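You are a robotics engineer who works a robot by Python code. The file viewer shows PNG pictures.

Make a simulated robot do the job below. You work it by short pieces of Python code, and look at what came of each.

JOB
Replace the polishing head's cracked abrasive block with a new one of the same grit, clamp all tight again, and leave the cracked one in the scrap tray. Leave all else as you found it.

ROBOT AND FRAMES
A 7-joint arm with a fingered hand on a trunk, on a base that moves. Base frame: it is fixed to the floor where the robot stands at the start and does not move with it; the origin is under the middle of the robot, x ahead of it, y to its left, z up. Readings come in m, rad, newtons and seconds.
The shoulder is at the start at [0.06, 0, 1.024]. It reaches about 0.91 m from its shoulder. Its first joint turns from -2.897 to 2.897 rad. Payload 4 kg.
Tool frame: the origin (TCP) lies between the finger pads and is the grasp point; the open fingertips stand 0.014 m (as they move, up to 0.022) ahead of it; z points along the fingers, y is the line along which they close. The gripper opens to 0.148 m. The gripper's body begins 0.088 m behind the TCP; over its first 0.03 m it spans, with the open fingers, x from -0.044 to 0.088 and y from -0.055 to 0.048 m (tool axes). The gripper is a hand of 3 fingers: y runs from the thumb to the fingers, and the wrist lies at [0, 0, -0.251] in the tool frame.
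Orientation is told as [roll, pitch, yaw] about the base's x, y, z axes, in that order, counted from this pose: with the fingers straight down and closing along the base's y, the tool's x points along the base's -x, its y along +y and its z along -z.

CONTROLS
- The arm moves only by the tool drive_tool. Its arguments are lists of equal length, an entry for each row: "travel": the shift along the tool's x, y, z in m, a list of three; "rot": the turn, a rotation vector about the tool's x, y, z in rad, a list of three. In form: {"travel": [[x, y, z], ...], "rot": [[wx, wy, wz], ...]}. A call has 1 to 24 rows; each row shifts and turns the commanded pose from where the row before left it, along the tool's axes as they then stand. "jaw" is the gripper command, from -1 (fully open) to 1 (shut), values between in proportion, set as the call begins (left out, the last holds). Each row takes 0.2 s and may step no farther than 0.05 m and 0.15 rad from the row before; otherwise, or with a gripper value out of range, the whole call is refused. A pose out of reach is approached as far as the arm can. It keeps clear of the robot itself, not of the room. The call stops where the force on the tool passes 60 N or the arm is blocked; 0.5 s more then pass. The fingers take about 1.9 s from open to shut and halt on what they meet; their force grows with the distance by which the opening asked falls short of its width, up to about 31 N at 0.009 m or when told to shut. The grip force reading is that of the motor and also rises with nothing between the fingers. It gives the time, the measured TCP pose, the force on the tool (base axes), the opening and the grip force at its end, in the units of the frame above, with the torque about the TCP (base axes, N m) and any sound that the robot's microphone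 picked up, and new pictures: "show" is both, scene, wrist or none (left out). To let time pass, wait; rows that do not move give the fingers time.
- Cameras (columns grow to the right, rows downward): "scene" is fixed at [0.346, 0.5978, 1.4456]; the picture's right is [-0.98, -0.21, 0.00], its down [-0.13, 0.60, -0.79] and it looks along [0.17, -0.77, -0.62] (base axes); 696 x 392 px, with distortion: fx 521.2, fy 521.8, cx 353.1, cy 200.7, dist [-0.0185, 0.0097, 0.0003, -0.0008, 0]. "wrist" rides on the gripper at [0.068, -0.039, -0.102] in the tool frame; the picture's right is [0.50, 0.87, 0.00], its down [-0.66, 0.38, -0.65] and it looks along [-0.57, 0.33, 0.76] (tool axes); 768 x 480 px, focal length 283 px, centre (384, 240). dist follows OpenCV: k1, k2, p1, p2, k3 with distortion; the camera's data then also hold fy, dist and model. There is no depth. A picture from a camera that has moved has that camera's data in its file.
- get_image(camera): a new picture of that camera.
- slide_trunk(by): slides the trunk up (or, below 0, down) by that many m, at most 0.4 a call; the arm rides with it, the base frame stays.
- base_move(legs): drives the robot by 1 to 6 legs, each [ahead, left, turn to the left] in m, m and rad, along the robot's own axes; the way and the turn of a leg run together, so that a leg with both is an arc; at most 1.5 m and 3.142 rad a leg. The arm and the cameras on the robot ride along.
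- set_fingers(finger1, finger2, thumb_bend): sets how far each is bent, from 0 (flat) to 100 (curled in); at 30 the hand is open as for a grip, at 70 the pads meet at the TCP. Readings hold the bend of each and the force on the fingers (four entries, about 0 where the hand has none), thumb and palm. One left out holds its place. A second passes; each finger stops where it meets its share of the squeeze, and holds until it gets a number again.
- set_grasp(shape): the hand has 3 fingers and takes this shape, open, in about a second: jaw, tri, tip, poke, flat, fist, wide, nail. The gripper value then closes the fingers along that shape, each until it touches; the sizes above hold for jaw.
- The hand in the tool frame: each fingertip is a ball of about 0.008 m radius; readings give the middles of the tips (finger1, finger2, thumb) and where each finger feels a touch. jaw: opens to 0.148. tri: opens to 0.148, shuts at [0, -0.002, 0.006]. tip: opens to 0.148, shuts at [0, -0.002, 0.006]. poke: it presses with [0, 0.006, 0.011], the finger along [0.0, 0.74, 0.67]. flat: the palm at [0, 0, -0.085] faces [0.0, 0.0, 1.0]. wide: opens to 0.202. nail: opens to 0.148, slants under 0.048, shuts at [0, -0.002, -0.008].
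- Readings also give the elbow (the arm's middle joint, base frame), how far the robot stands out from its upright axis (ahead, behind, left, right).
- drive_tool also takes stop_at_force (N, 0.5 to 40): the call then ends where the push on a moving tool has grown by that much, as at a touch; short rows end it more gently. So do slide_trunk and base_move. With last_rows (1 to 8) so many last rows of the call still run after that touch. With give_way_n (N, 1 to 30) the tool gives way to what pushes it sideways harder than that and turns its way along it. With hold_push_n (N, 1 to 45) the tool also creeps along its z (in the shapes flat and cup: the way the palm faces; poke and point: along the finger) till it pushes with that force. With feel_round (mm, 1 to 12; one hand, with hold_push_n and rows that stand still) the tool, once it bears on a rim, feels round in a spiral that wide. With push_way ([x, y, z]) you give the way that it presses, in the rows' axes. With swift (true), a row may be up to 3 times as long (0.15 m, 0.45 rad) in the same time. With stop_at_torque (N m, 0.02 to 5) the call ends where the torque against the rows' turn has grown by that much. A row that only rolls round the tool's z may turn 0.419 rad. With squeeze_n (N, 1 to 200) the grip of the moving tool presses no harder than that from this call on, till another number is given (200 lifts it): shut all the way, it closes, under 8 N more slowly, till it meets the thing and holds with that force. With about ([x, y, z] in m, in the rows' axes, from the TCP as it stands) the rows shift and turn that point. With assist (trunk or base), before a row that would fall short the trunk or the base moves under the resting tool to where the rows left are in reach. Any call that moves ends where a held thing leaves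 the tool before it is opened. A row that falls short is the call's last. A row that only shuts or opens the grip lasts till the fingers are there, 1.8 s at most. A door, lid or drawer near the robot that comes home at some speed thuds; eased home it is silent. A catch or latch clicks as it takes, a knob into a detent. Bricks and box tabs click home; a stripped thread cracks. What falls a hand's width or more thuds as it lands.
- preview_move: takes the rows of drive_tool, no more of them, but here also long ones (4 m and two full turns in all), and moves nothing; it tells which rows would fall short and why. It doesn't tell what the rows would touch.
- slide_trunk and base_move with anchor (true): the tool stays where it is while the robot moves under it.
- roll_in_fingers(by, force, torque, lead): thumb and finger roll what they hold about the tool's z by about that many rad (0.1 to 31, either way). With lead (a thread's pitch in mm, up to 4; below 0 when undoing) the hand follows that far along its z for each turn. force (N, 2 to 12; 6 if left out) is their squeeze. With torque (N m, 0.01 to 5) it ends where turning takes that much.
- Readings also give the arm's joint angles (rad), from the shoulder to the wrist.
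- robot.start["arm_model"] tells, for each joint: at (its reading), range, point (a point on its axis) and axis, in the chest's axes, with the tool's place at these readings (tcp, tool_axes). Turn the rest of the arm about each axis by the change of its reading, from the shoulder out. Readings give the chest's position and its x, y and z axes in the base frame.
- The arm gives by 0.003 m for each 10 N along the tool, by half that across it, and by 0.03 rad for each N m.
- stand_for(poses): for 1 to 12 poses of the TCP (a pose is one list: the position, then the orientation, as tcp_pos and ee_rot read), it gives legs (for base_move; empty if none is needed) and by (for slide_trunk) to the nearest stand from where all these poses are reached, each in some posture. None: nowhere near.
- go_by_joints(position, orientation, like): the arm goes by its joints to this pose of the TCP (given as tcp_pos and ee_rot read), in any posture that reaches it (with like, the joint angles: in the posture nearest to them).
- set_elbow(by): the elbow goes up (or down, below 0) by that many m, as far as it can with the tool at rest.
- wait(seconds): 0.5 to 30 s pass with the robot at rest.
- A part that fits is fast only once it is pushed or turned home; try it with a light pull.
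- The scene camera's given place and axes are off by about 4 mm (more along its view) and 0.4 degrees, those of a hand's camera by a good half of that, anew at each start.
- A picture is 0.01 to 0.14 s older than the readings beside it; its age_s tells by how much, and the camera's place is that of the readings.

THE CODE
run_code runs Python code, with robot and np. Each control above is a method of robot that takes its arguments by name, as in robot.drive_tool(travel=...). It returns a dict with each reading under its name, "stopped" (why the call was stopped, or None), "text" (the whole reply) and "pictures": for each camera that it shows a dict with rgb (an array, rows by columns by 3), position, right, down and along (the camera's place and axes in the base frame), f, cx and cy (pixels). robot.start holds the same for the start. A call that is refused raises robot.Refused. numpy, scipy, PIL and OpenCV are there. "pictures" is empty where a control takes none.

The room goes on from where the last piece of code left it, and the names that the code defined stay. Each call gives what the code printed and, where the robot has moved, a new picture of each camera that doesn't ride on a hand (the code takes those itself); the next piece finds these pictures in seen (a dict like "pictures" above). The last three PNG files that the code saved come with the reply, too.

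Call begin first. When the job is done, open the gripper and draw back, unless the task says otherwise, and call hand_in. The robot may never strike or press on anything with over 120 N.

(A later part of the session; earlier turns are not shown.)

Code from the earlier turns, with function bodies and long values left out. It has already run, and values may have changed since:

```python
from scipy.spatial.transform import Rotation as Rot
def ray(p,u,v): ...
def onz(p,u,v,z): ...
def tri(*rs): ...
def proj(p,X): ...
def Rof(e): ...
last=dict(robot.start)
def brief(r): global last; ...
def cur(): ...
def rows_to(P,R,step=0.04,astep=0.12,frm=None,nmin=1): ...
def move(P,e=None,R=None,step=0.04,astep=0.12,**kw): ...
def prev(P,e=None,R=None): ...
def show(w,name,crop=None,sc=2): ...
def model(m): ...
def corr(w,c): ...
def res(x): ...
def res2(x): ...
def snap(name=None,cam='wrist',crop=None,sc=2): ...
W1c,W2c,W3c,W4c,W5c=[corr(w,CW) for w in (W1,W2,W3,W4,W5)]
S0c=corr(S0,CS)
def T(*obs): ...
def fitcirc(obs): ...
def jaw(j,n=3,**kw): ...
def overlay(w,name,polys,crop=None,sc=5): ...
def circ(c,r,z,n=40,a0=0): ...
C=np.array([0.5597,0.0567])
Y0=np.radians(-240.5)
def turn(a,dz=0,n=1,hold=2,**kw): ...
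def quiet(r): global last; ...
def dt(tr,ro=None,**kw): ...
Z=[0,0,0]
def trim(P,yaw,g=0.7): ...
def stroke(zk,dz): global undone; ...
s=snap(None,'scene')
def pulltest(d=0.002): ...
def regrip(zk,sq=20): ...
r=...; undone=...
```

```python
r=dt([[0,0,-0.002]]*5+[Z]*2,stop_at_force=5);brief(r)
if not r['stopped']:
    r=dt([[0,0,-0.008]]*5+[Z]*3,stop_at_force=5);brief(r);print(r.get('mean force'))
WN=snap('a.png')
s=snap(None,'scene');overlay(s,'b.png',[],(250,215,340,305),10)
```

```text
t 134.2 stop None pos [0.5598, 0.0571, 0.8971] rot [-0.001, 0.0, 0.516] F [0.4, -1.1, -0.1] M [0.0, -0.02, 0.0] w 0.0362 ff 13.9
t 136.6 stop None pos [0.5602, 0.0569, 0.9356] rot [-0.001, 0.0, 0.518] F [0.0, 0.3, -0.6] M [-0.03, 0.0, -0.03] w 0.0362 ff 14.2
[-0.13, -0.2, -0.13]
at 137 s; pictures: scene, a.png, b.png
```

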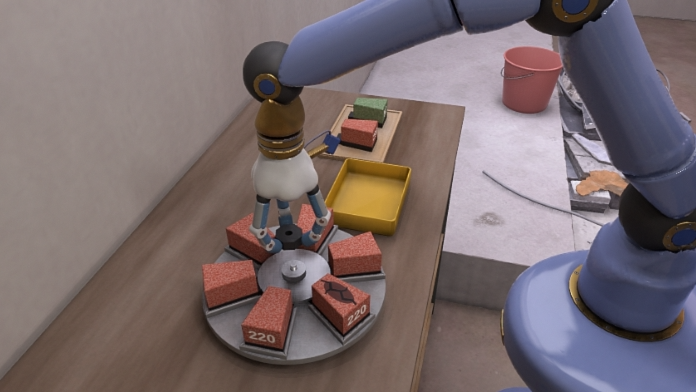

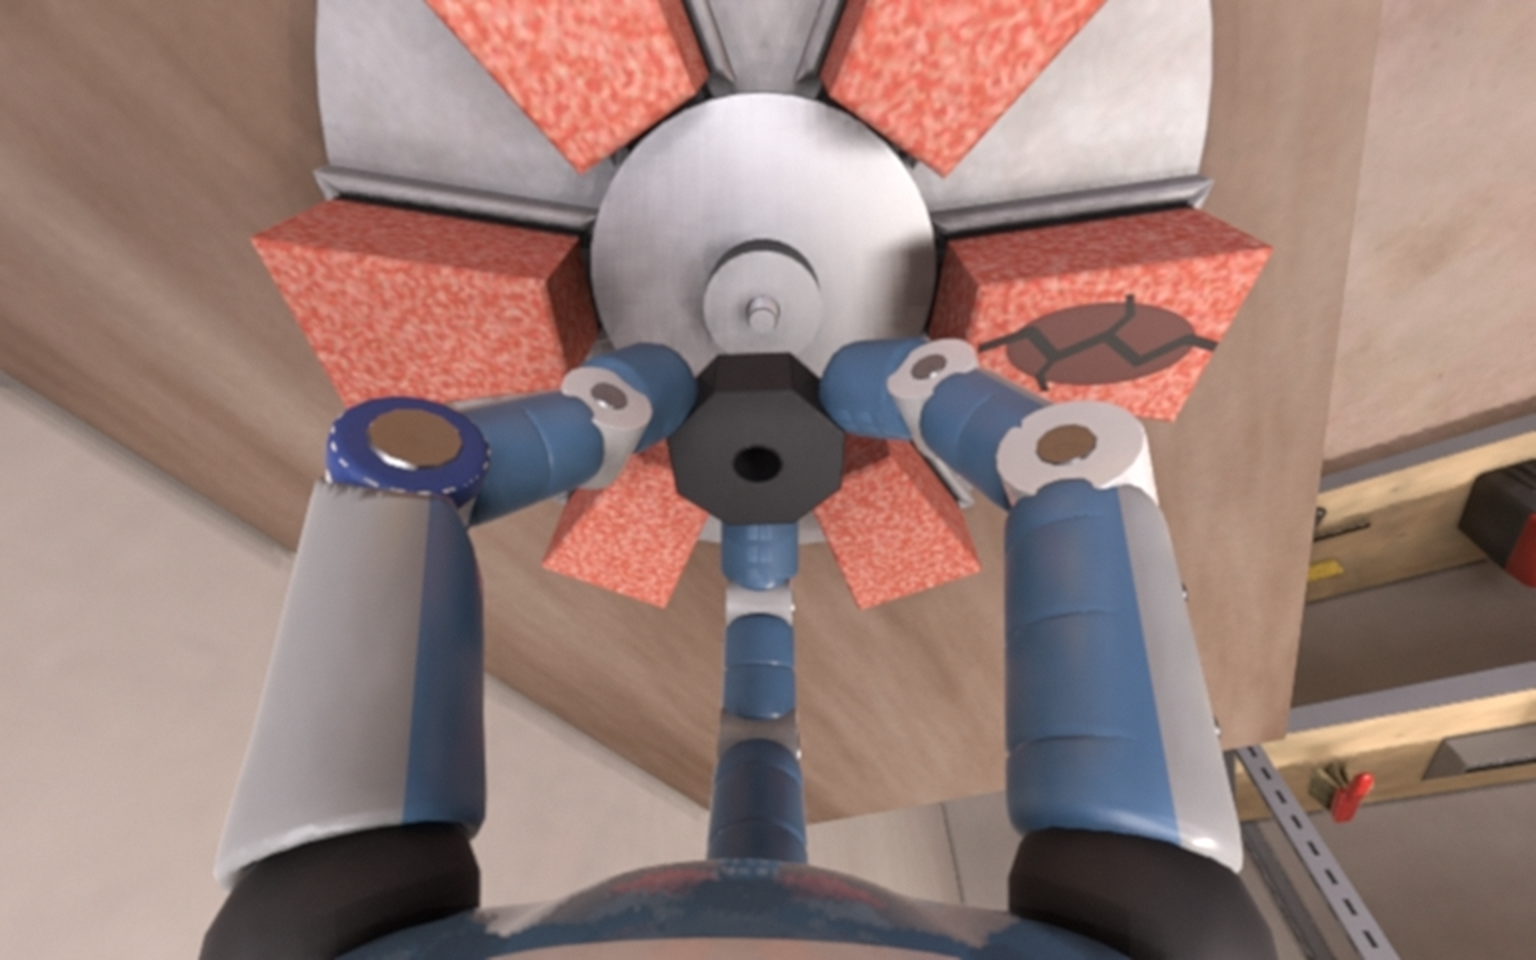

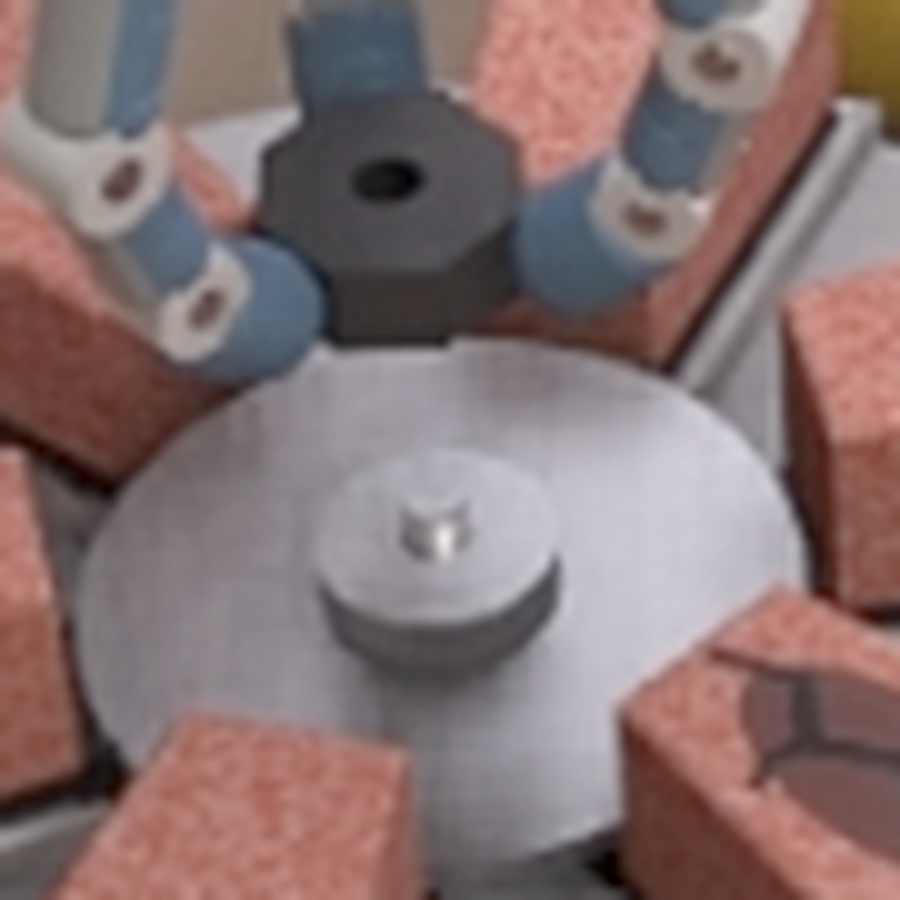

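```python
r=move([0.46,0.29,0.93],[0,0,0.0],step=0.03)
r=dt([Z]*3)
w=snap('a.png')
print(tri(ray(S0c,412,391),ray(S0c,412,391)) if 0 else '', onz(S0c,412,391,0.80),onz(S0c,465,106,0.80),onz(S0c,265,83,0.8))
```

```text
t 138.9 stop None pos [0.4592, 0.2882, 0.9312] rot [-0.002, -0.003, 0.003] F [-0.1, 0.3, -0.9] M [-0.02, -0.04, 0.01] w 0.0362 ff 13.9
 [0.3509 0.1902 0.8   ] [ 0.3192 -0.6761  0.8   ] [ 0.887  -0.6945  0.8   ]
at 140 s; pictures: scene, a.png
```

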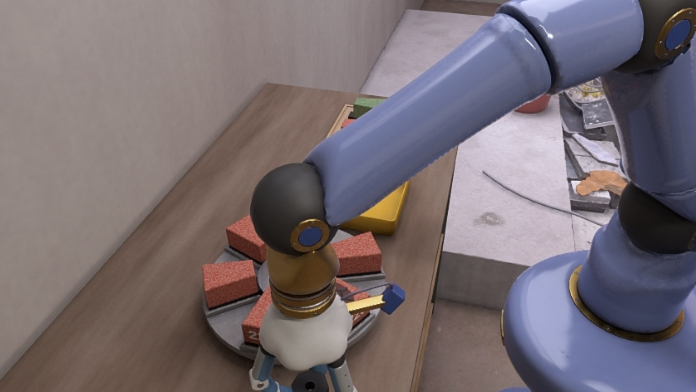

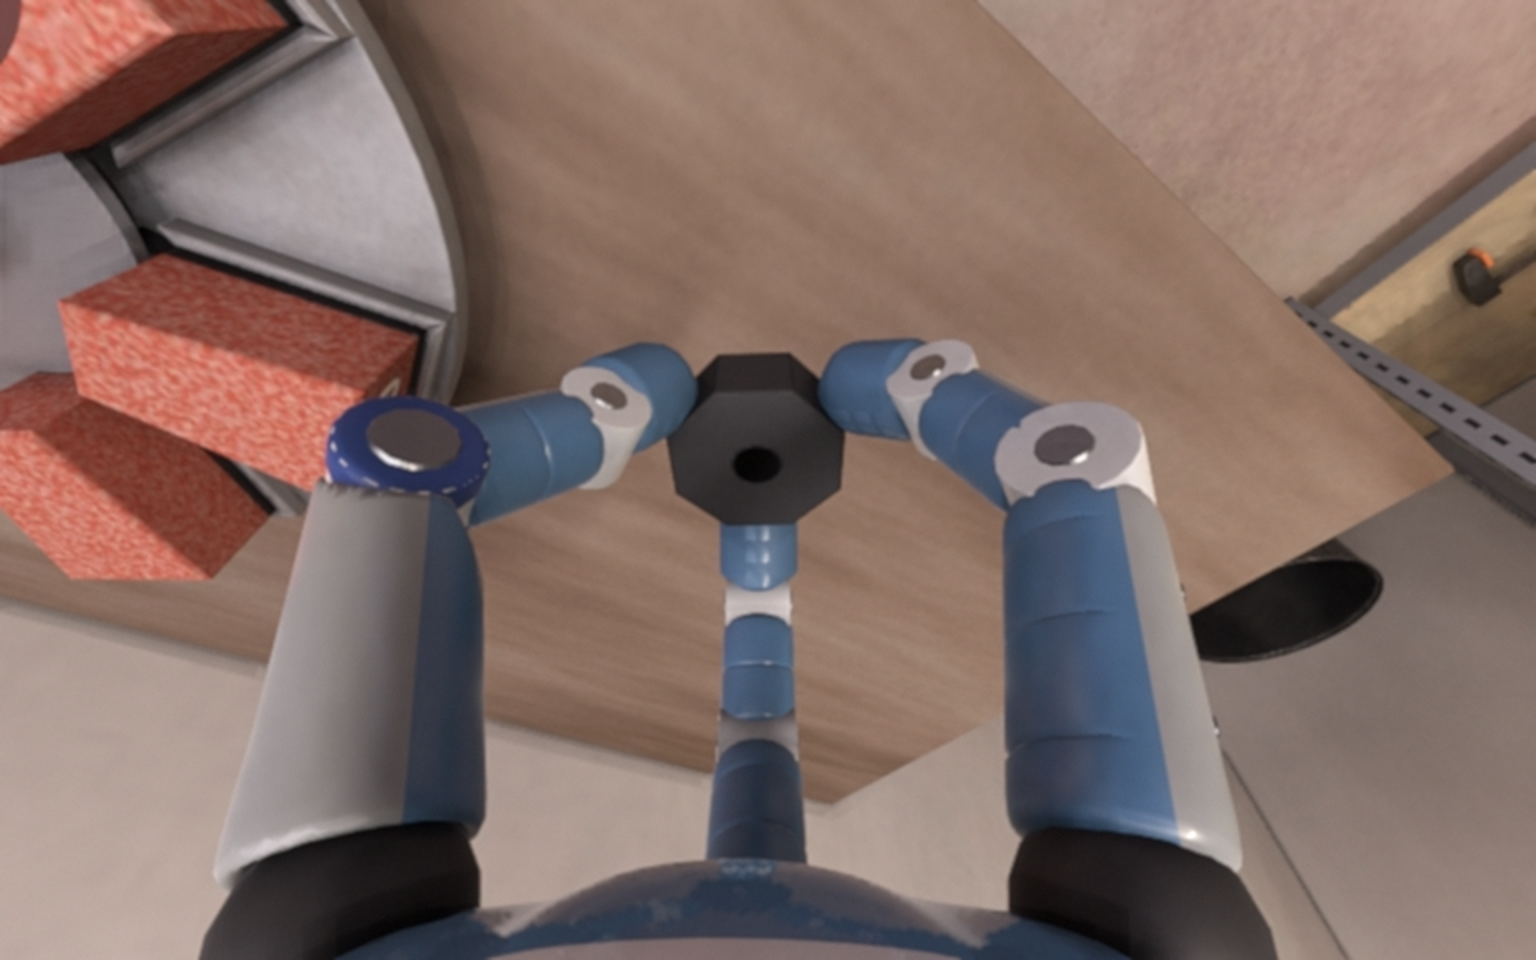

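```python
NP=np.array([0.43,0.31])
r=move([*NP,0.90],[0,0,0.0],step=0.03)
r=move([*NP,0.84],[0,0,0.0],step=0.015,stop_at_force=4)
r=dt([[0,0,0.002]]*22,stop_at_force=3);brief(r)
r=dt([Z]*3);print(r['text'])
w=snap('a.png')
```

```text
t 140.5 stop None pos [0.4311, 0.3106, 0.8998] rot [-0.004, -0.002, -0.006] F [0.3, -0.6, -0.6] M [-0.02, -0.02, 0.02] w 0.0362 ff 14.6
t 143.3 stop None pos [0.4325, 0.3113, 0.8391] rot [0.004, 0.001, 0.003] F [-0.1, 0.1, -0.1] M [0.01, 0.01, -0.01] w 0.0362 ff 14.1
STOP stopped in row 15: the force on the tool changed by as much as was asked; the commanded pose now lies on the row's line, as far along as the tool got
t 146.8 stop stopped in row 15: the force on the tool changed by as much as was asked; the commanded pose now lies on the row's line, as far along as the tool got pos [0.4288, 0.3114, 0.8153] rot [0.004, 0.001, 0.003] F [0.2, 0.8, 1.1] M [0.02, 0.02, 0.02] w 0.036 ff 16.0
t: 147.4
tcp_pos: [0.4297, 0.3102, 0.8145]
ee_rot: [0.004, 0.0, 0.003]
contact_force: [0.6, -0.5, 1.1]
mean force: [-0.17, 0.08, 0.35]
moment: [0.0, 0.04, 0.04]
width: 0.0361
finger_force: 14.1
shape: tri
bend: [61.0, 61.0, 60.0]
finger forces: [10.8, 16.3, 0.0, 0.0, 13.4, 0.1]
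fingertips: [[0.0212, 0.0123, 0.0061], [-0.0227, 0.0129, 0.0051], [0.0, -0.0237, 0.0052]]
touch: [[0.0158, 0.0113, 0.0061], [-0.0179, 0.0102, 0.0046], [-0.0014, -0.0187, 0.005]]
joint angles: [-0.73, 0.639, -0.044, 1.73, 0.044, 0.771, -0.909]
elbow: [0.2327, 0.1537, 1.2725]
joints allow a turn about the tool's z of: [4.712, -2.967]
trunk travel left (down, up): [-0.458, 0.132]
robot x, y, heading: [-0.0009, -0.0009, -0.003]
stands out: [0.492, 0.285, 0.366, 0.261]
chest position: [0.0, 0.0008, 1.0219]
chest axes: [[1.0, 0.0, 0.0], [0.0, 1.0, -0.0002], [0.0, 0.0002, 1.0]]
at 147 s; pictures: scene, a.png
```

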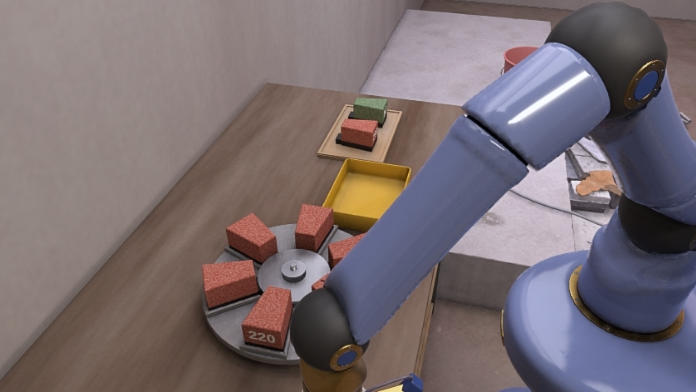

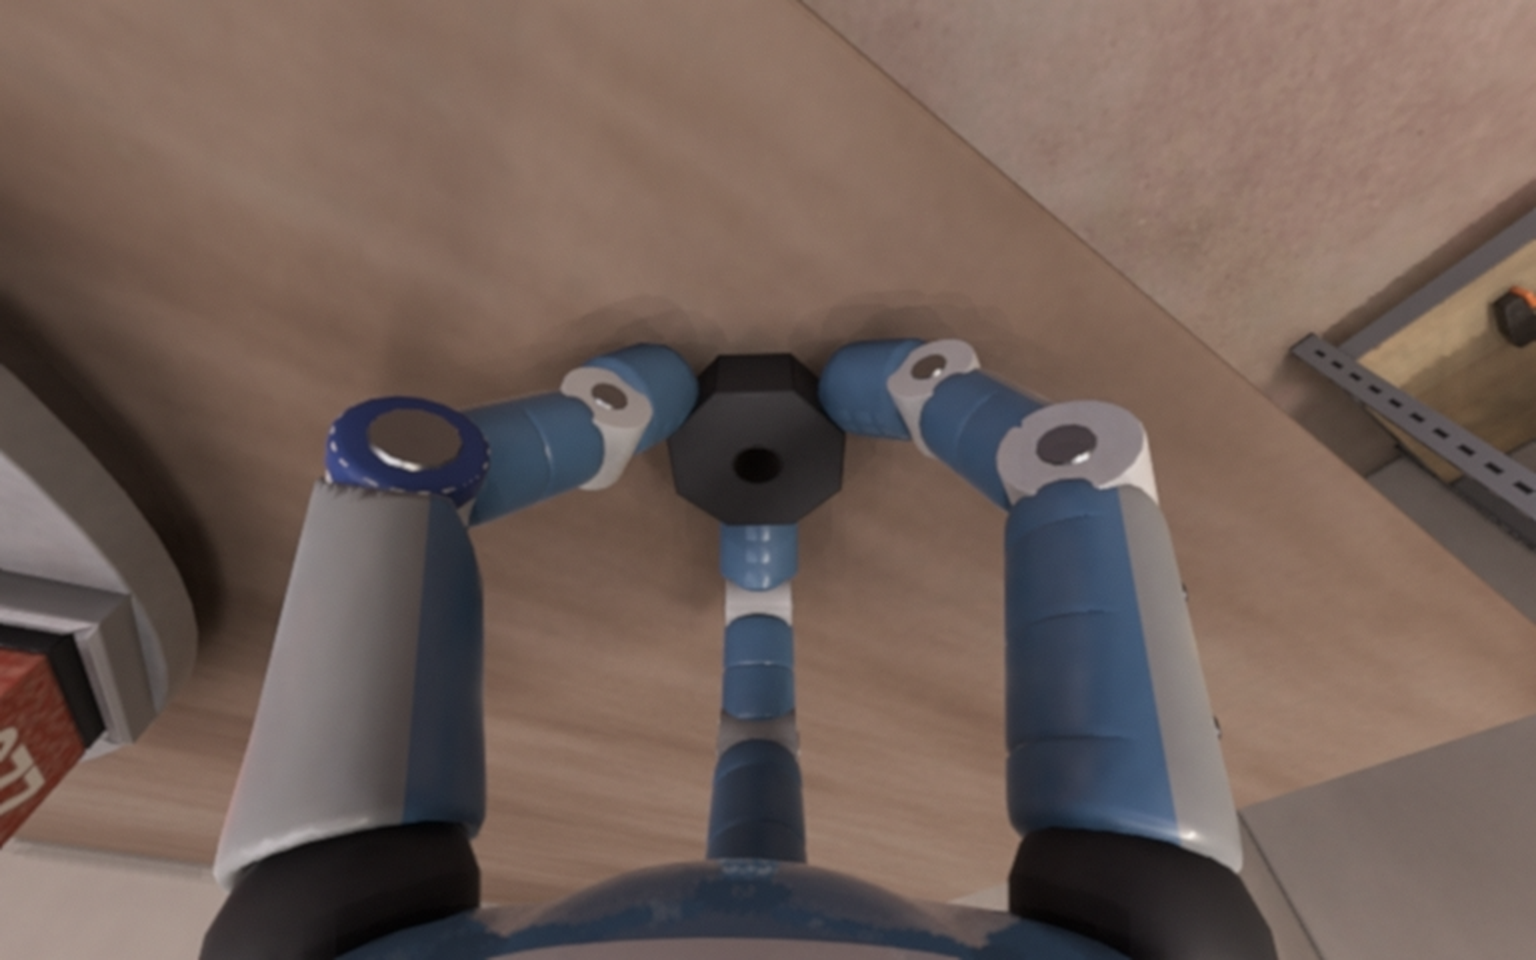

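```python
NUT_pose=(last['tcp_pos'],last['ee_rot'])
r=dt([Z]*4,jaw=0.28)
r=dt([[0,0,-0.01]]*4+[Z]*2)
WN2=snap('b.png')
r=move([*NP,0.94],[0,0,0.0])
YD=np.radians(-31)
r=move([*C,0.94],[0,0,YD])
r=trim([*C,0.90],YD,1.0);r=trim([*C,0.89],YD,0.8);brief(r)
r=dt([[0,0,0.004]]*4+[[0,0,0.0015]]*9,stop_at_force=3);brief(r)
r=dt([Z]*3);brief(r);print(r['mean force'],r.get('touch'))
w=snap('a.png')
```

```text
t 152.0 stop None pos [0.4261, 0.3109, 0.9412] rot [-0.002, -0.003, 0.004] F [-0.2, -0.1, -0.5] M [-0.01, 0.0, 0.0] w 0.0545 ff 0.0
t 154.1 stop None pos [0.561, 0.0542, 0.94] rot [0.003, -0.001, -0.54] F [-1.1, 0.1, -0.4] M [0.02, -0.03, 0.01] w 0.0545 ff 0.0
t 155.6 stop None pos [0.5616, 0.0581, 0.8934] rot [0.005, -0.001, -0.541] F [0.0, 0.0, -0.3] M [0.03, -0.01, -0.01] w 0.0545 ff 0.0
STOP stopped in row 13: the force on the tool changed by as much as was asked; the commanded pose now lies on the row's line, as far along as the tool got
t 158.8 stop stopped in row 13: the force on the tool changed by as much as was asked; the commanded pose now lies on the row's line, as far along as the tool got pos [0.5615, 0.0599, 0.8657] rot [0.007, -0.001, -0.541] F [0.8, 0.2, 2.3] M [0.01, -0.02, 0.0] w 0.0532 ff 0.1
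t 159.4 stop None pos [0.5613, 0.0598, 0.8655] rot [0.007, 0.0, -0.541] F [0.5, -0.4, 2.6] M [0.07, 0.02, 0.02] w 0.0541 ff 0.1
[0.61, 0.02, 2.41] [[0.0295, 0.0163, 0.0142], None, None]
at 159 s; pictures: scene, b.png, a.png
```

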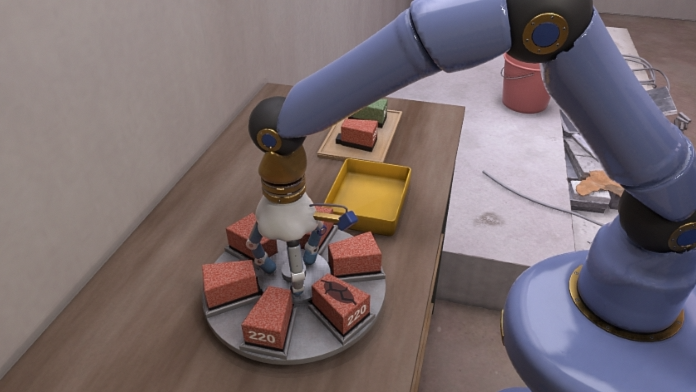

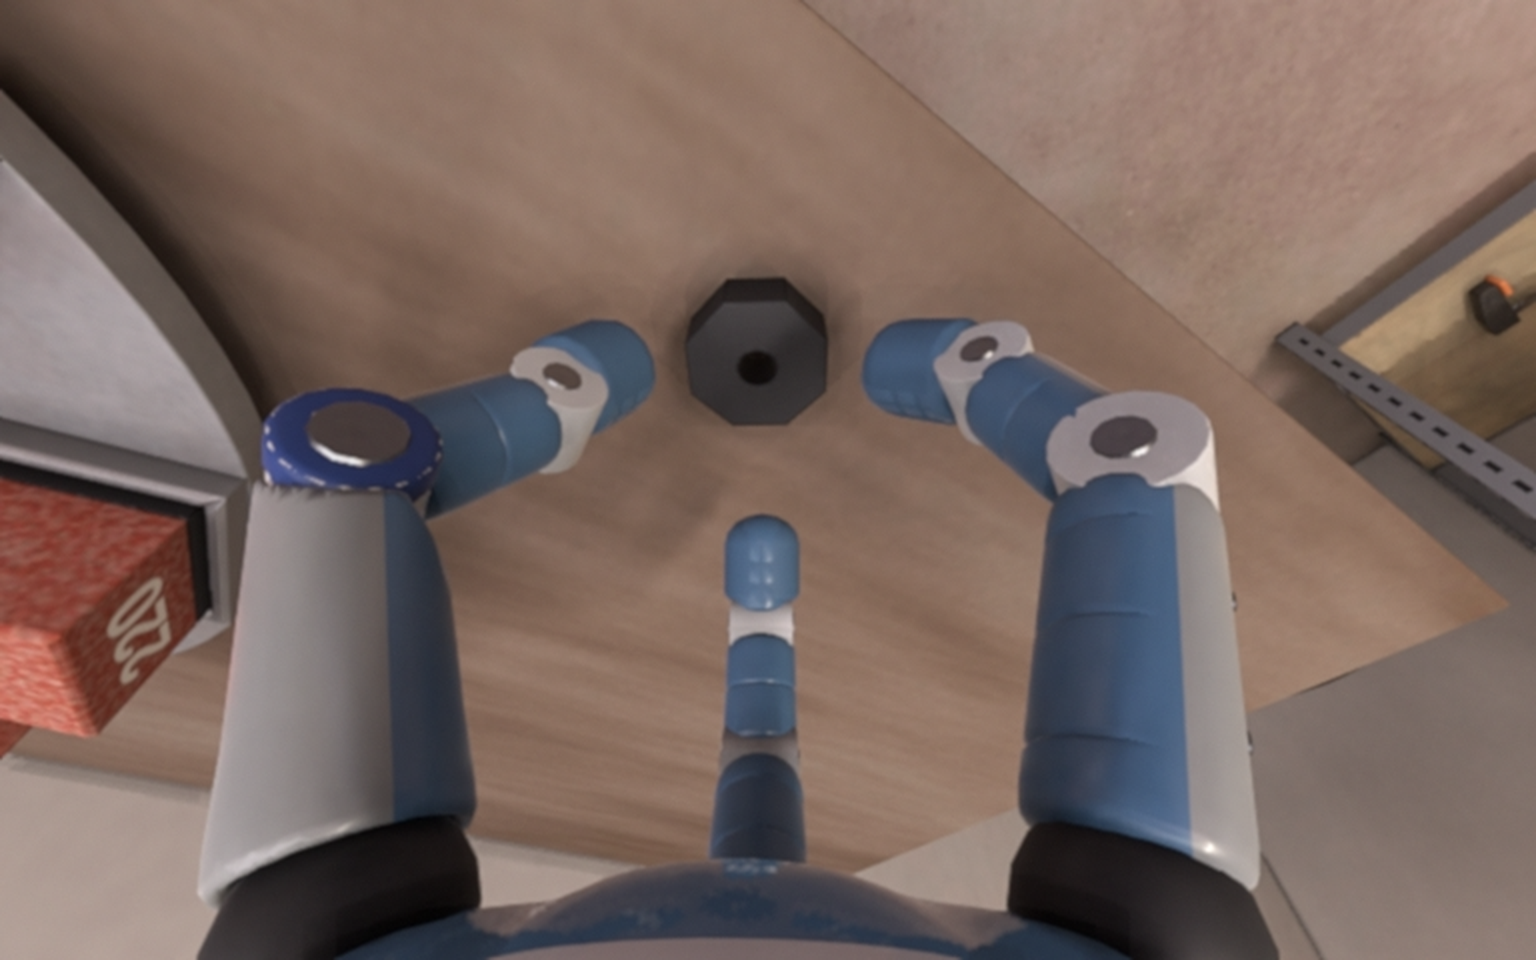

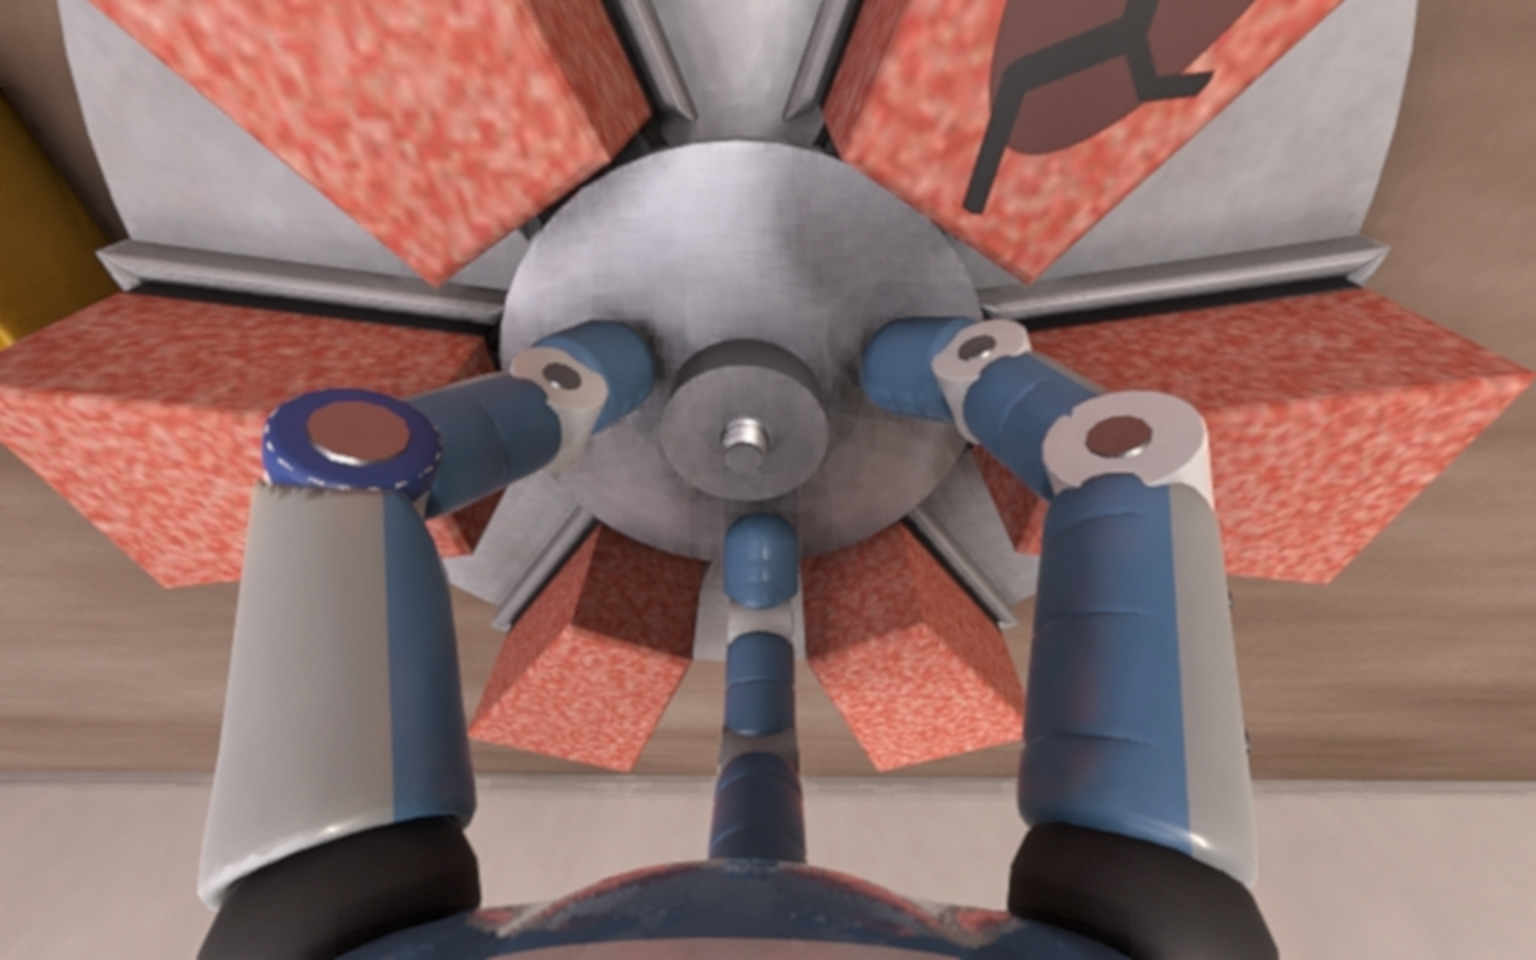

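```python
def settle(P,yaw,tol=0.0007,n=5,g=0.7):
    for i in range(n):
        p0,Ra=cur()
        if np.linalg.norm(np.array(P)-p0)<tol and np.linalg.norm(Rot.from_matrix(Ra.T@Rof([0,0,yaw])).as_rotvec())<0.008: break
        r=trim(P,yaw,g)
    return brief(last)
r=dt([[0,0,-0.0015],Z,Z]);brief(r)
settle([*C,0.8664],YD)
r=dt([Z]*5,jaw=1.0,squeeze_n=20);brief(r);print(r['mean force'],r['fingertips'],r.get('touch'),r['finger forces'])
w=snap('a.png')
```

```text
t 160.1 stop None pos [0.5612, 0.0598, 0.8662] rot [0.0, -0.006, -0.542] F [-0.3, 0.2, 0.2] M [0.0, -0.02, 0.03] w 0.0528 ff 0.0
t 163.6 stop None pos [0.5607, 0.0553, 0.8674] rot [0.005, 0.0, -0.532] F [0.8, -0.5, 0.1] M [0.01, 0.01, -0.05] w 0.054 ff 0.0
t 166.0 stop None pos [0.5612, 0.0557, 0.8665] rot [0.003, 0.0, -0.532] F [1.0, -1.3, 0.0] M [-0.06, -0.01, -0.04] w 0.0322 ff 14.6
[0.1, -0.59, 0.12] [[0.0215, 0.0133, 0.0053], [-0.0186, 0.0113, 0.0055], [0.0003, -0.0217, 0.0064]] [[0.0169, 0.01, 0.0054], [-0.0135, 0.0102, 0.0055], [0.001, -0.0166, 0.0063]] [12.0, 11.5, 0.1, 0.1, 12.4, 0.1]
at 166 s; pictures: scene, a.png
```

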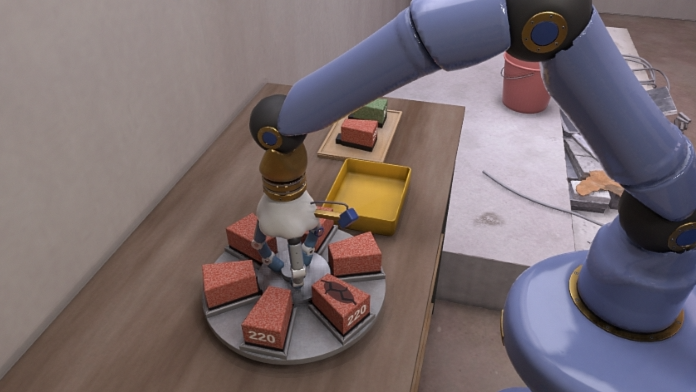

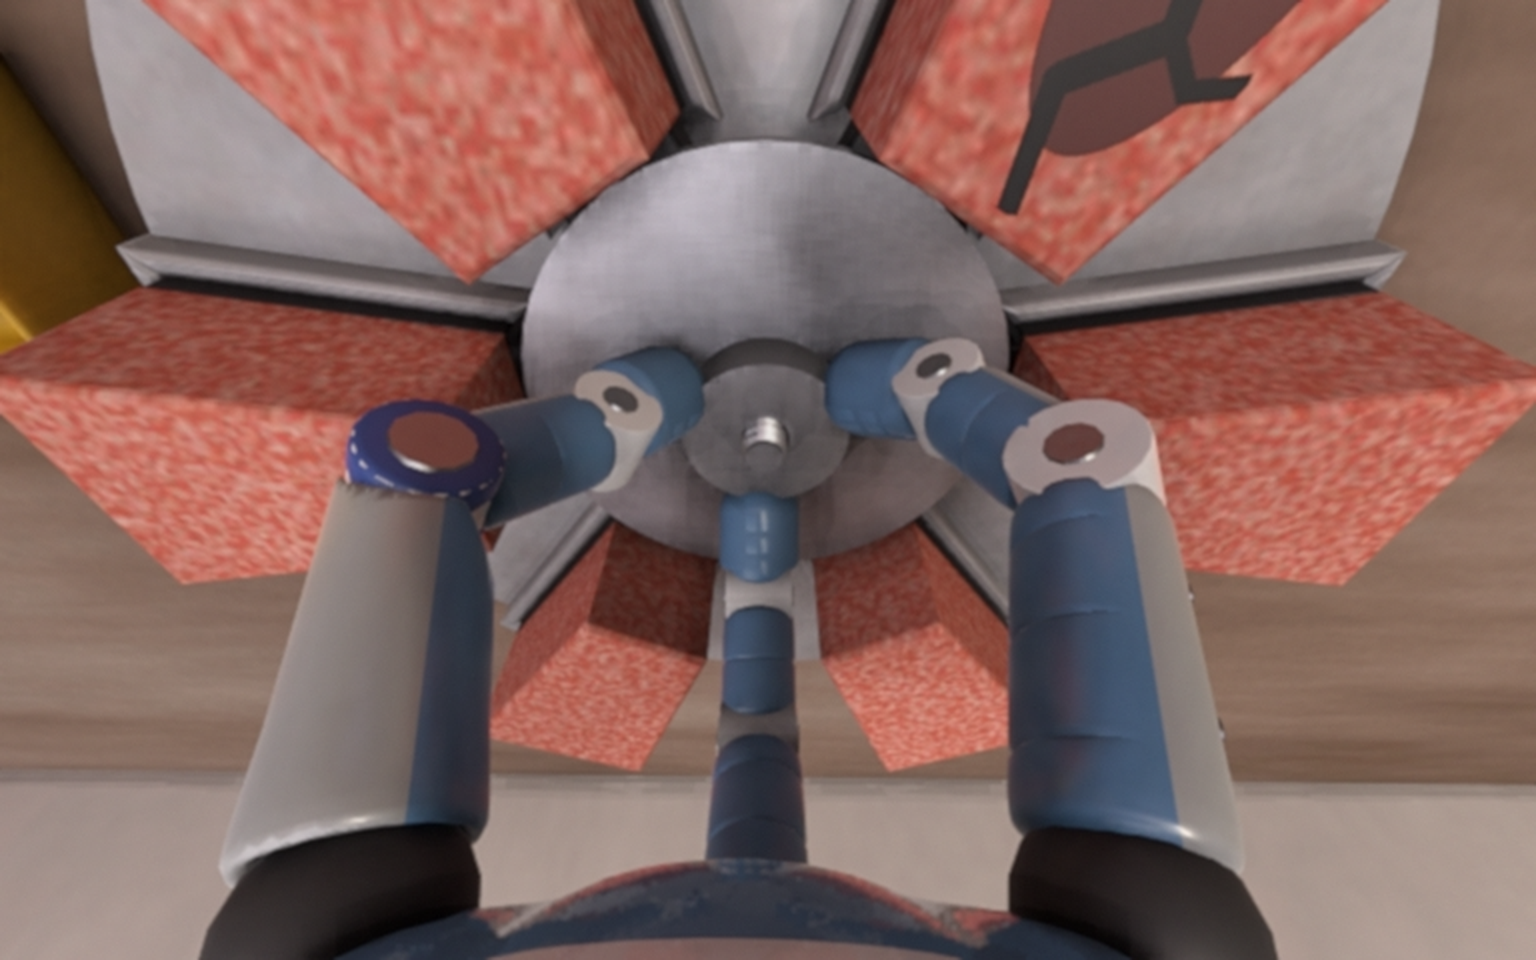

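```python
WD0=w
# running estimate of the commanded pose (single readings are noisy by about 1 mm)
est={'p':np.array(last['tcp_pos']),'R':Rof(last['ee_rot']),'n':2}
def dt(tr,ro=None,**kw):
    if ro is None: ro=[[0,0,0]]*len(tr)
    r=quiet(robot.drive_tool(travel=[list(map(float,t)) for t in tr],rot=[list(map(float,t)) for t in ro],**kw))
    p,R=est['p'].copy(),est['R'].copy();path=[(p.copy(),R.copy())]
    for t,q in zip(tr,ro):
        for k in range(10):
            path.append((p+R@np.array(t,float)*(k+1)/10,R@Rot.from_rotvec(np.array(q,float)*(k+1)/10).as_matrix()))
        p,R=path[-1]
    pm,Rm=np.array(r['tcp_pos']),Rof(r['ee_rot'])
    if r['stopped']:
        p,R=min(path,key=lambda a:np.linalg.norm(a[0]-pm)+0.1*np.linalg.norm(Rot.from_matrix(a[1].T@Rm).as_rotvec()))
    moved=np.abs(np.array(tr)).sum()+np.abs(np.array(ro)).sum()>0
    if moved and np.linalg.norm(r.get('mean force') or r['contact_force'])<3.5:
        est['n']=min(est['n']+1,5);g=1/est['n']
        if np.linalg.norm(pm-p)>0.006: g=1;est['n']=1;print('est reset',pm-p)
        p=p+g*(pm-p);R=R@Rot.from_rotvec(g*Rot.from_matrix(R.T@Rm).as_rotvec()).as_matrix()
    est['p'],est['R']=p,R
    return r
def cur(): return est['p'].copy(),est['R'].copy()
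def move(P,yaw=None,R=None,step=0.04,astep=0.14,hold=2,**kw):
    if R is None: R=Rof([0,0,yaw]) if yaw is not None else cur()[1]
    tr,ro=rows_to(P,R,step,astep);tr+=[Z]*hold;ro+=[Z]*hold
    for i in range(0,len(tr),24):
        r=dt(tr[i:i+24],ro[i:i+24],**kw)
        if r['stopped']: break
    print('t',r['t'],'pos',r['tcp_pos'],'est',est['p'],'rot',r['ee_rot'],'F',r.get('mean force') or r['contact_force'],'M',r['moment'],'w',r['width'])
    return r
p0=est['p'].copy()
for dz in (0.004,0.012,0.03,0.06):
    r=move(p0+[0,0,dz],step=0.003,hold=3,stop_at_force=8)
    if r['stopped']: break
WD1=snap('a.png')
s=snap(None,'scene');overlay(s,'b.png',[],(230,195,380,345),6)
```

```text
t 167.2 pos [0.5605, 0.0554, 0.8697] est [0.5612 0.0557 0.8705] rot [0.003, 0.0, -0.532] F [1.37, -1.28, -3.41] M [-0.03, 0.0, -0.01] w 0.0321
t 168.6 pos [0.5607, 0.0557, 0.8778] est [0.5612 0.0557 0.8785] rot [0.003, 0.0, -0.534] F [1.45, -3.13, -5.72] M [-0.07, 0.0, 0.02] w 0.0321
t 170.6 pos [0.5602, 0.0565, 0.894] est [0.5612 0.0557 0.8965] rot [0.003, 0.0, -0.532] F [-0.01, -0.06, -4.77] M [-0.01, -0.04, -0.04] w 0.0318
t 173.6 pos [0.56, 0.0558, 0.9263] est [0.5612 0.0557 0.9265] rot [0.005, 0.0, -0.532] F [0.01, 0.11, -4.68] M [0.02, -0.02, -0.02] w 0.0315
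at 174 s; pictures: scene, a.png, b.png
```

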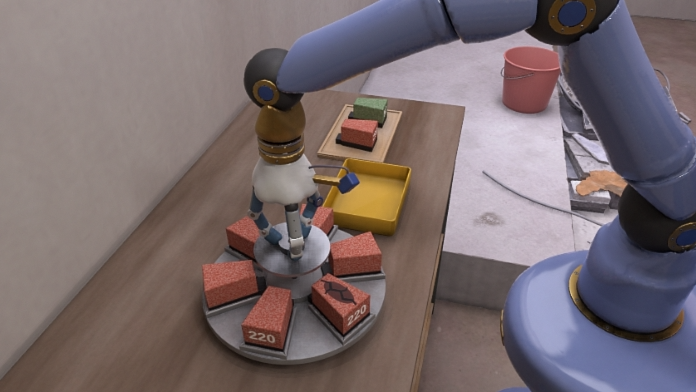

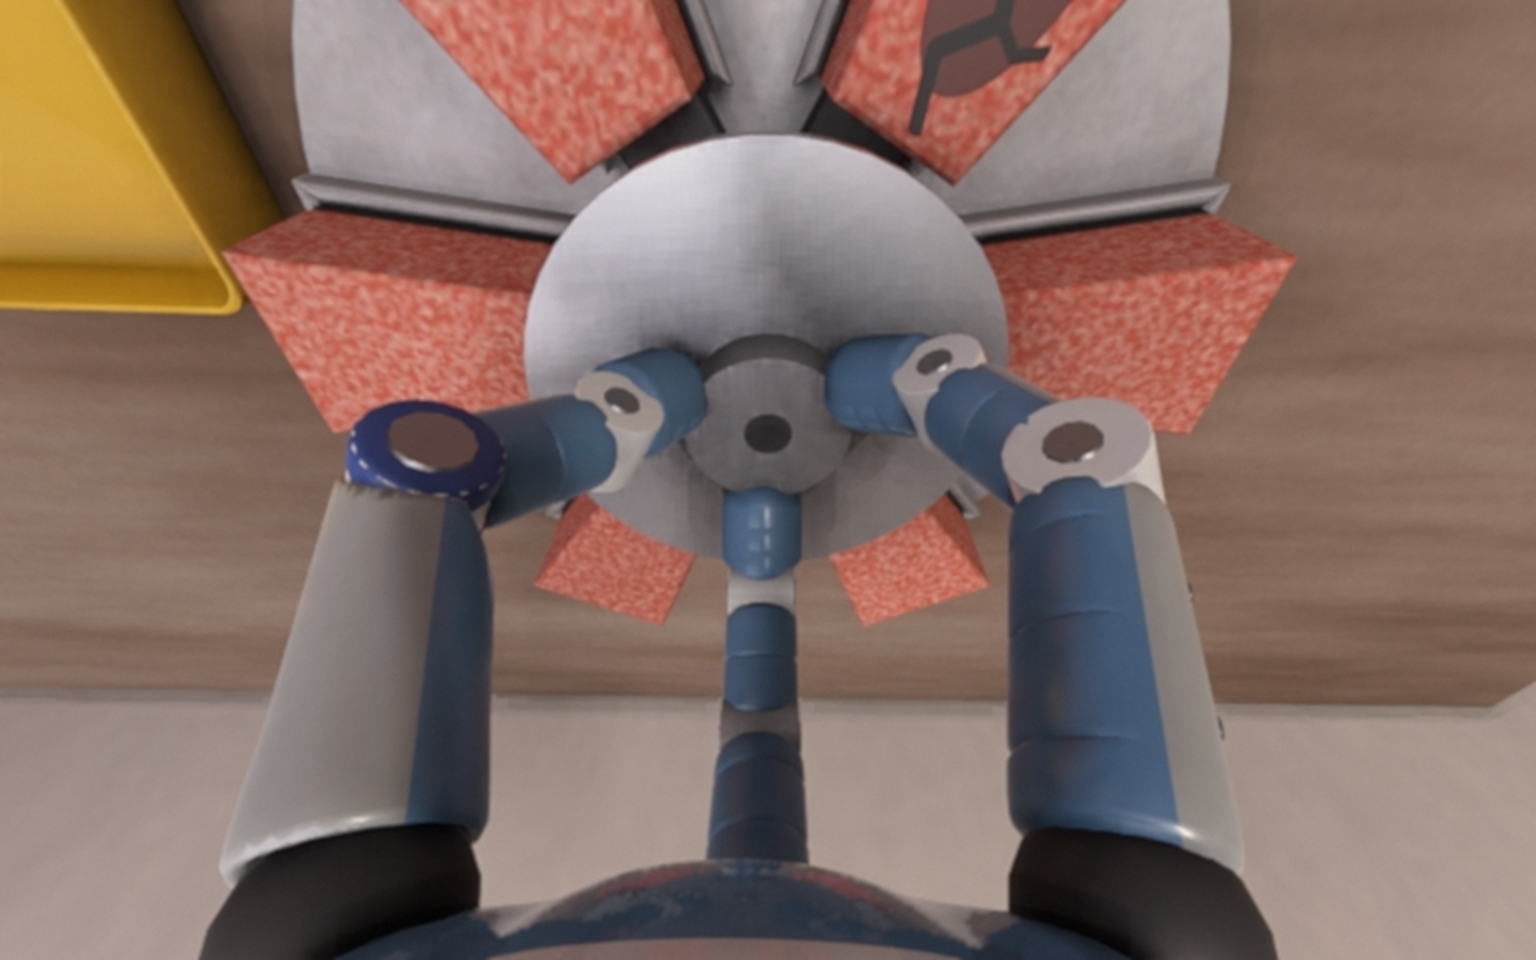

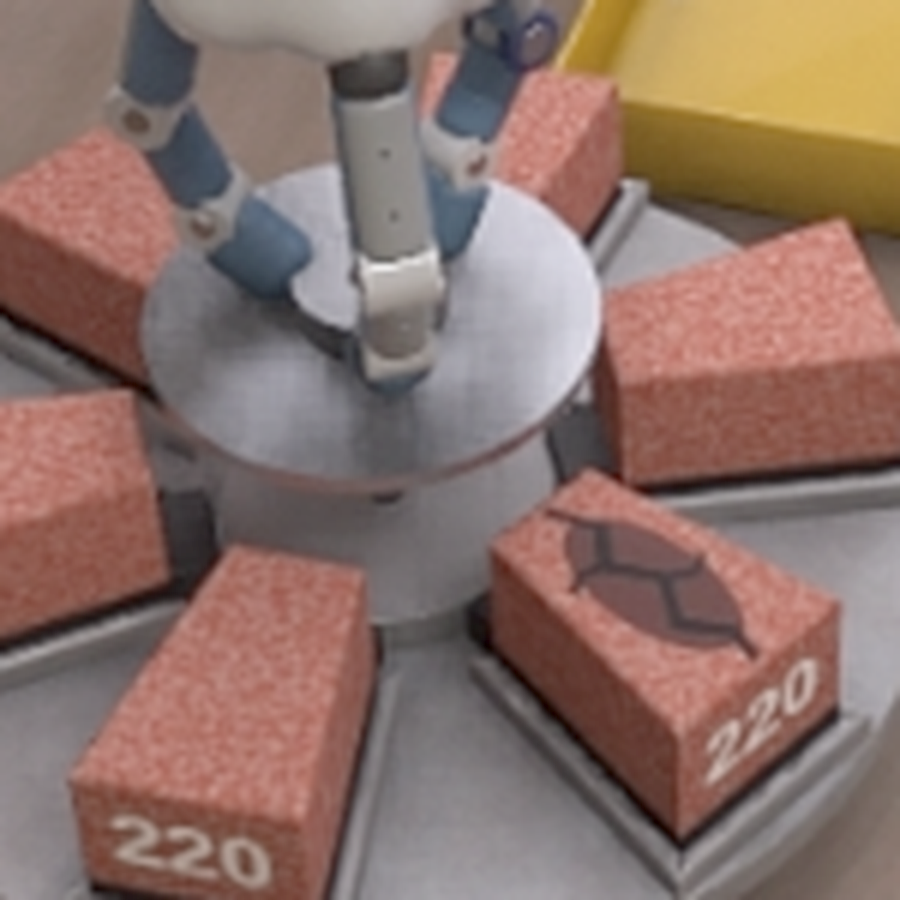

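```python
DP=np.array([0.55,0.31])
r=move([*est['p'][:2],0.94],step=0.01)
r=move([*DP,0.94],step=0.02)
r=move([*DP,0.84],step=0.012,stop_at_force=4)
if not r['stopped']:
    r=move([*DP,0.812],step=0.0015,hold=0,stop_at_force=5)
r=dt([Z]*3);brief(r);print(r['mean force'])
WD2=snap('a.png')
```

```text
t 174.6 pos [0.5597, 0.0563, 0.9408] est [0.5612 0.0557 0.94  ] rot [0.005, 0.0, -0.532] F [0.19, -0.04, -4.59] M [-0.04, 0.03, 0.03] w 0.0315
t 178.1 pos [0.5477, 0.3113, 0.9413] est [0.55 0.31 0.94] rot [0.003, 0.0, -0.532] F [0.33, 0.26, -4.75] M [-0.02, -0.01, 0.01] w 0.0315
t 182.9 pos [0.5489, 0.3108, 0.8415] est [0.55 0.31 0.84] rot [0.003, 0.0, -0.532] F [0.12, 0.02, -4.63] M [-0.03, -0.01, 0.01] w 0.0315
STOP stopped in row 16: the force on the tool changed by as much as was asked; the commanded pose now lies on the row's line, as far along as the tool got
t 186.6 pos [0.5503, 0.3098, 0.8209] est [0.55   0.31   0.8208] rot [0.003, 0.0, -0.532] F [-0.4, -0.1, -3.6] M [-0.05, -0.02, -0.02] w 0.0305
t 187.7 stop None pos [0.5503, 0.3099, 0.8209] rot [0.003, 0.0, -0.532] F [-0.4, -0.2, -3.9] M [-0.02, 0.04, -0.01] w 0.0305 ff 20.2
[-0.38, -0.25, -3.65]
at 188 s; pictures: scene, a.png
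```

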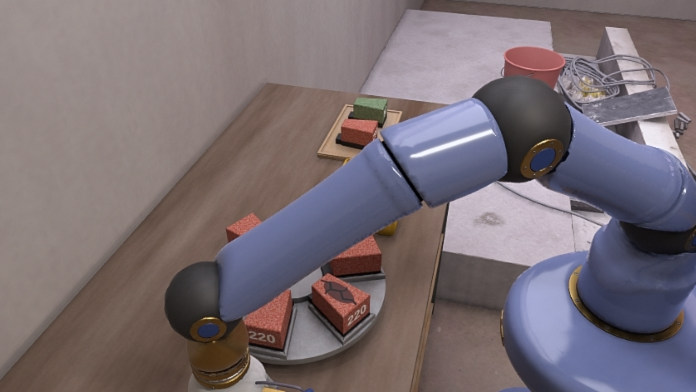

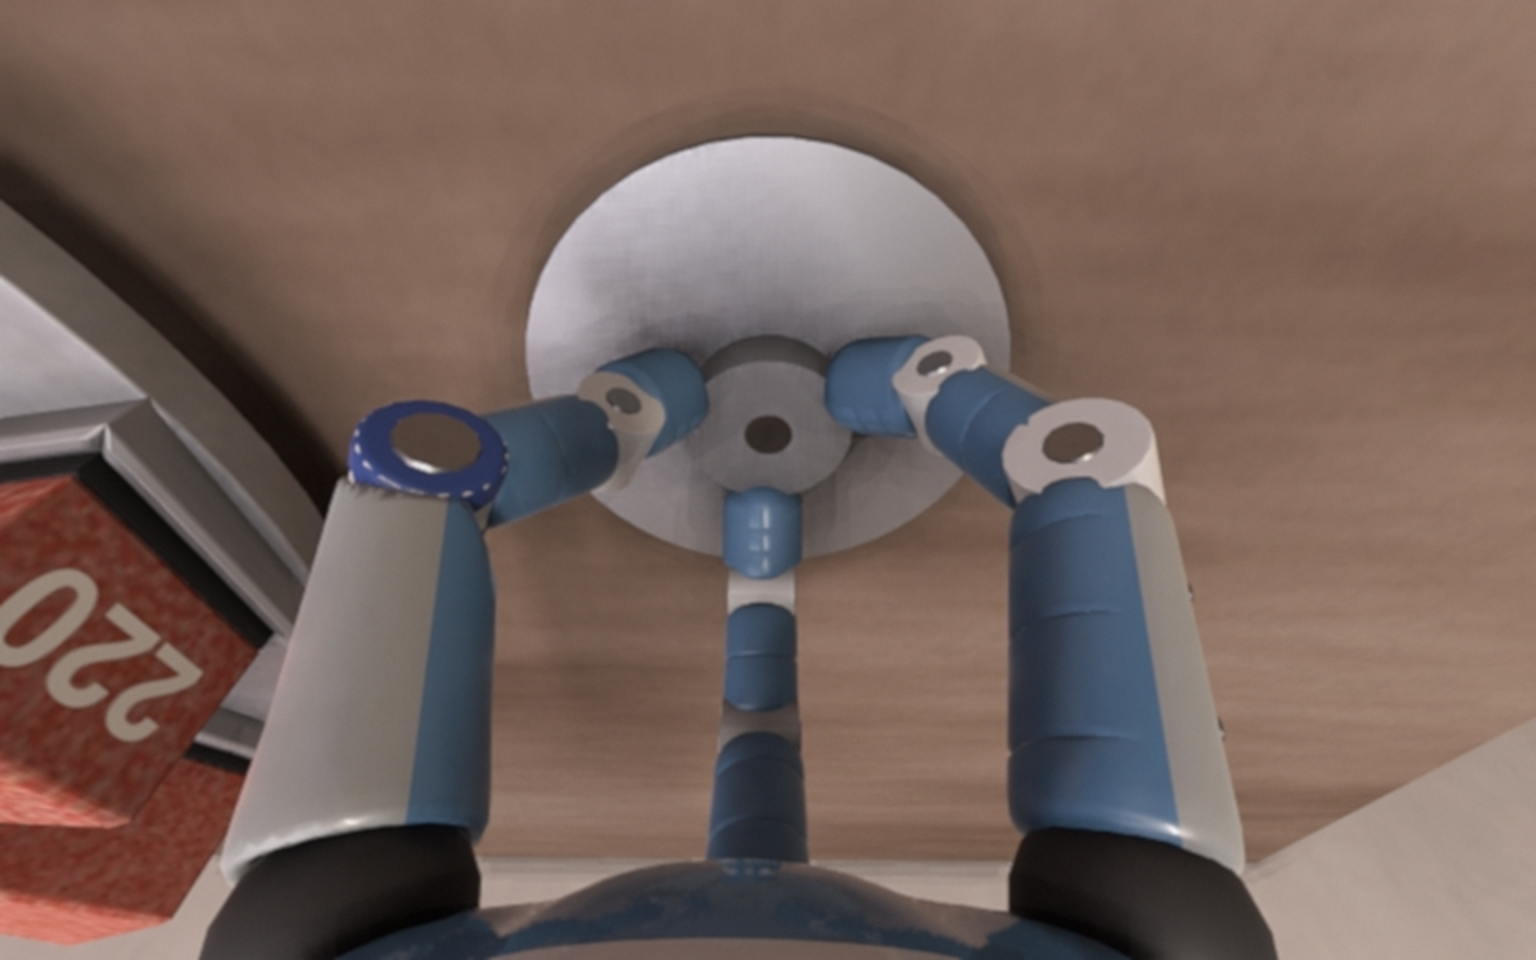

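```python
r=dt([[0,0,0.001]]+[Z]*3);print(r['mean force'])
DISC_pose=cur()
r=dt([Z]*4,jaw=0.28)
r=move([*DP,0.86],step=0.01)
WD3=snap('b.png')
r=move([*DP,0.94])
aB=np.radians(149.0);uB=np.array([np.cos(aB),np.sin(aB)])
YB=aB-np.pi-np.pi/2
GB=C+0.1098*uB
print(GB,np.degrees(YB))
r=move([*GB,0.94],YB,jaw=0.1)
r=move([*GB,0.92],YB)
r=move([*GB,0.905],YB)
robot.wait(seconds=0.5)
WB0=snap(None)
def blockpoly(g,yaw,z,d=0.0264):
    y=np.array([np.cos(yaw+np.pi/2),np.sin(yaw+np.pi/2)]);x=np.array([-y[1],y[0]])
    return [[*(g+(s-d)*y+h*x),z] for s,h in((0,0.028),(0.0756,0.017),(0.0756,-0.017),(0,-0.028))]
overlay(WB0,'a.png',[(blockpoly(GB,YB,0.8825),(0,255,0))],None,2)
```

```text
[-0.37, -0.61, -0.09]
t 192.7 pos [0.5499, 0.3095, 0.8605] est [0.55   0.3099 0.8601] rot [0.005, 0.0, -0.532] F [-0.11, 0.09, -0.15] M [0.0, 0.0, 0.02] w 0.053
t 193.8 pos [0.551, 0.3101, 0.9388] est [0.5502 0.31   0.9398] rot [0.005, 0.0, -0.532] F [-0.76, -0.32, 0.36] M [0.01, -0.02, -0.03] w 0.053
[0.4656 0.1133] -121.0
t 196.7 pos [0.4653, 0.1132, 0.9408] est [0.4655 0.1132 0.9402] rot [-0.003, -0.001, -2.113] F [-0.27, -0.39, -0.15] M [-0.01, 0.02, 0.0] w 0.0665
t 197.4 pos [0.4652, 0.1128, 0.9226] est [0.4655 0.1132 0.9205] rot [0.0, 0.001, -2.113] F [0.3, 0.02, -0.79] M [0.02, -0.02, 0.03] w 0.0665
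t 198.1 pos [0.4645, 0.1133, 0.9052] est [0.4654 0.1133 0.905 ] rot [0.0, 0.001, -2.113] F [-0.17, -0.1, -0.22] M [0.02, -0.03, -0.03] w 0.0665
at 199 s; pictures: scene, b.png, a.png
```

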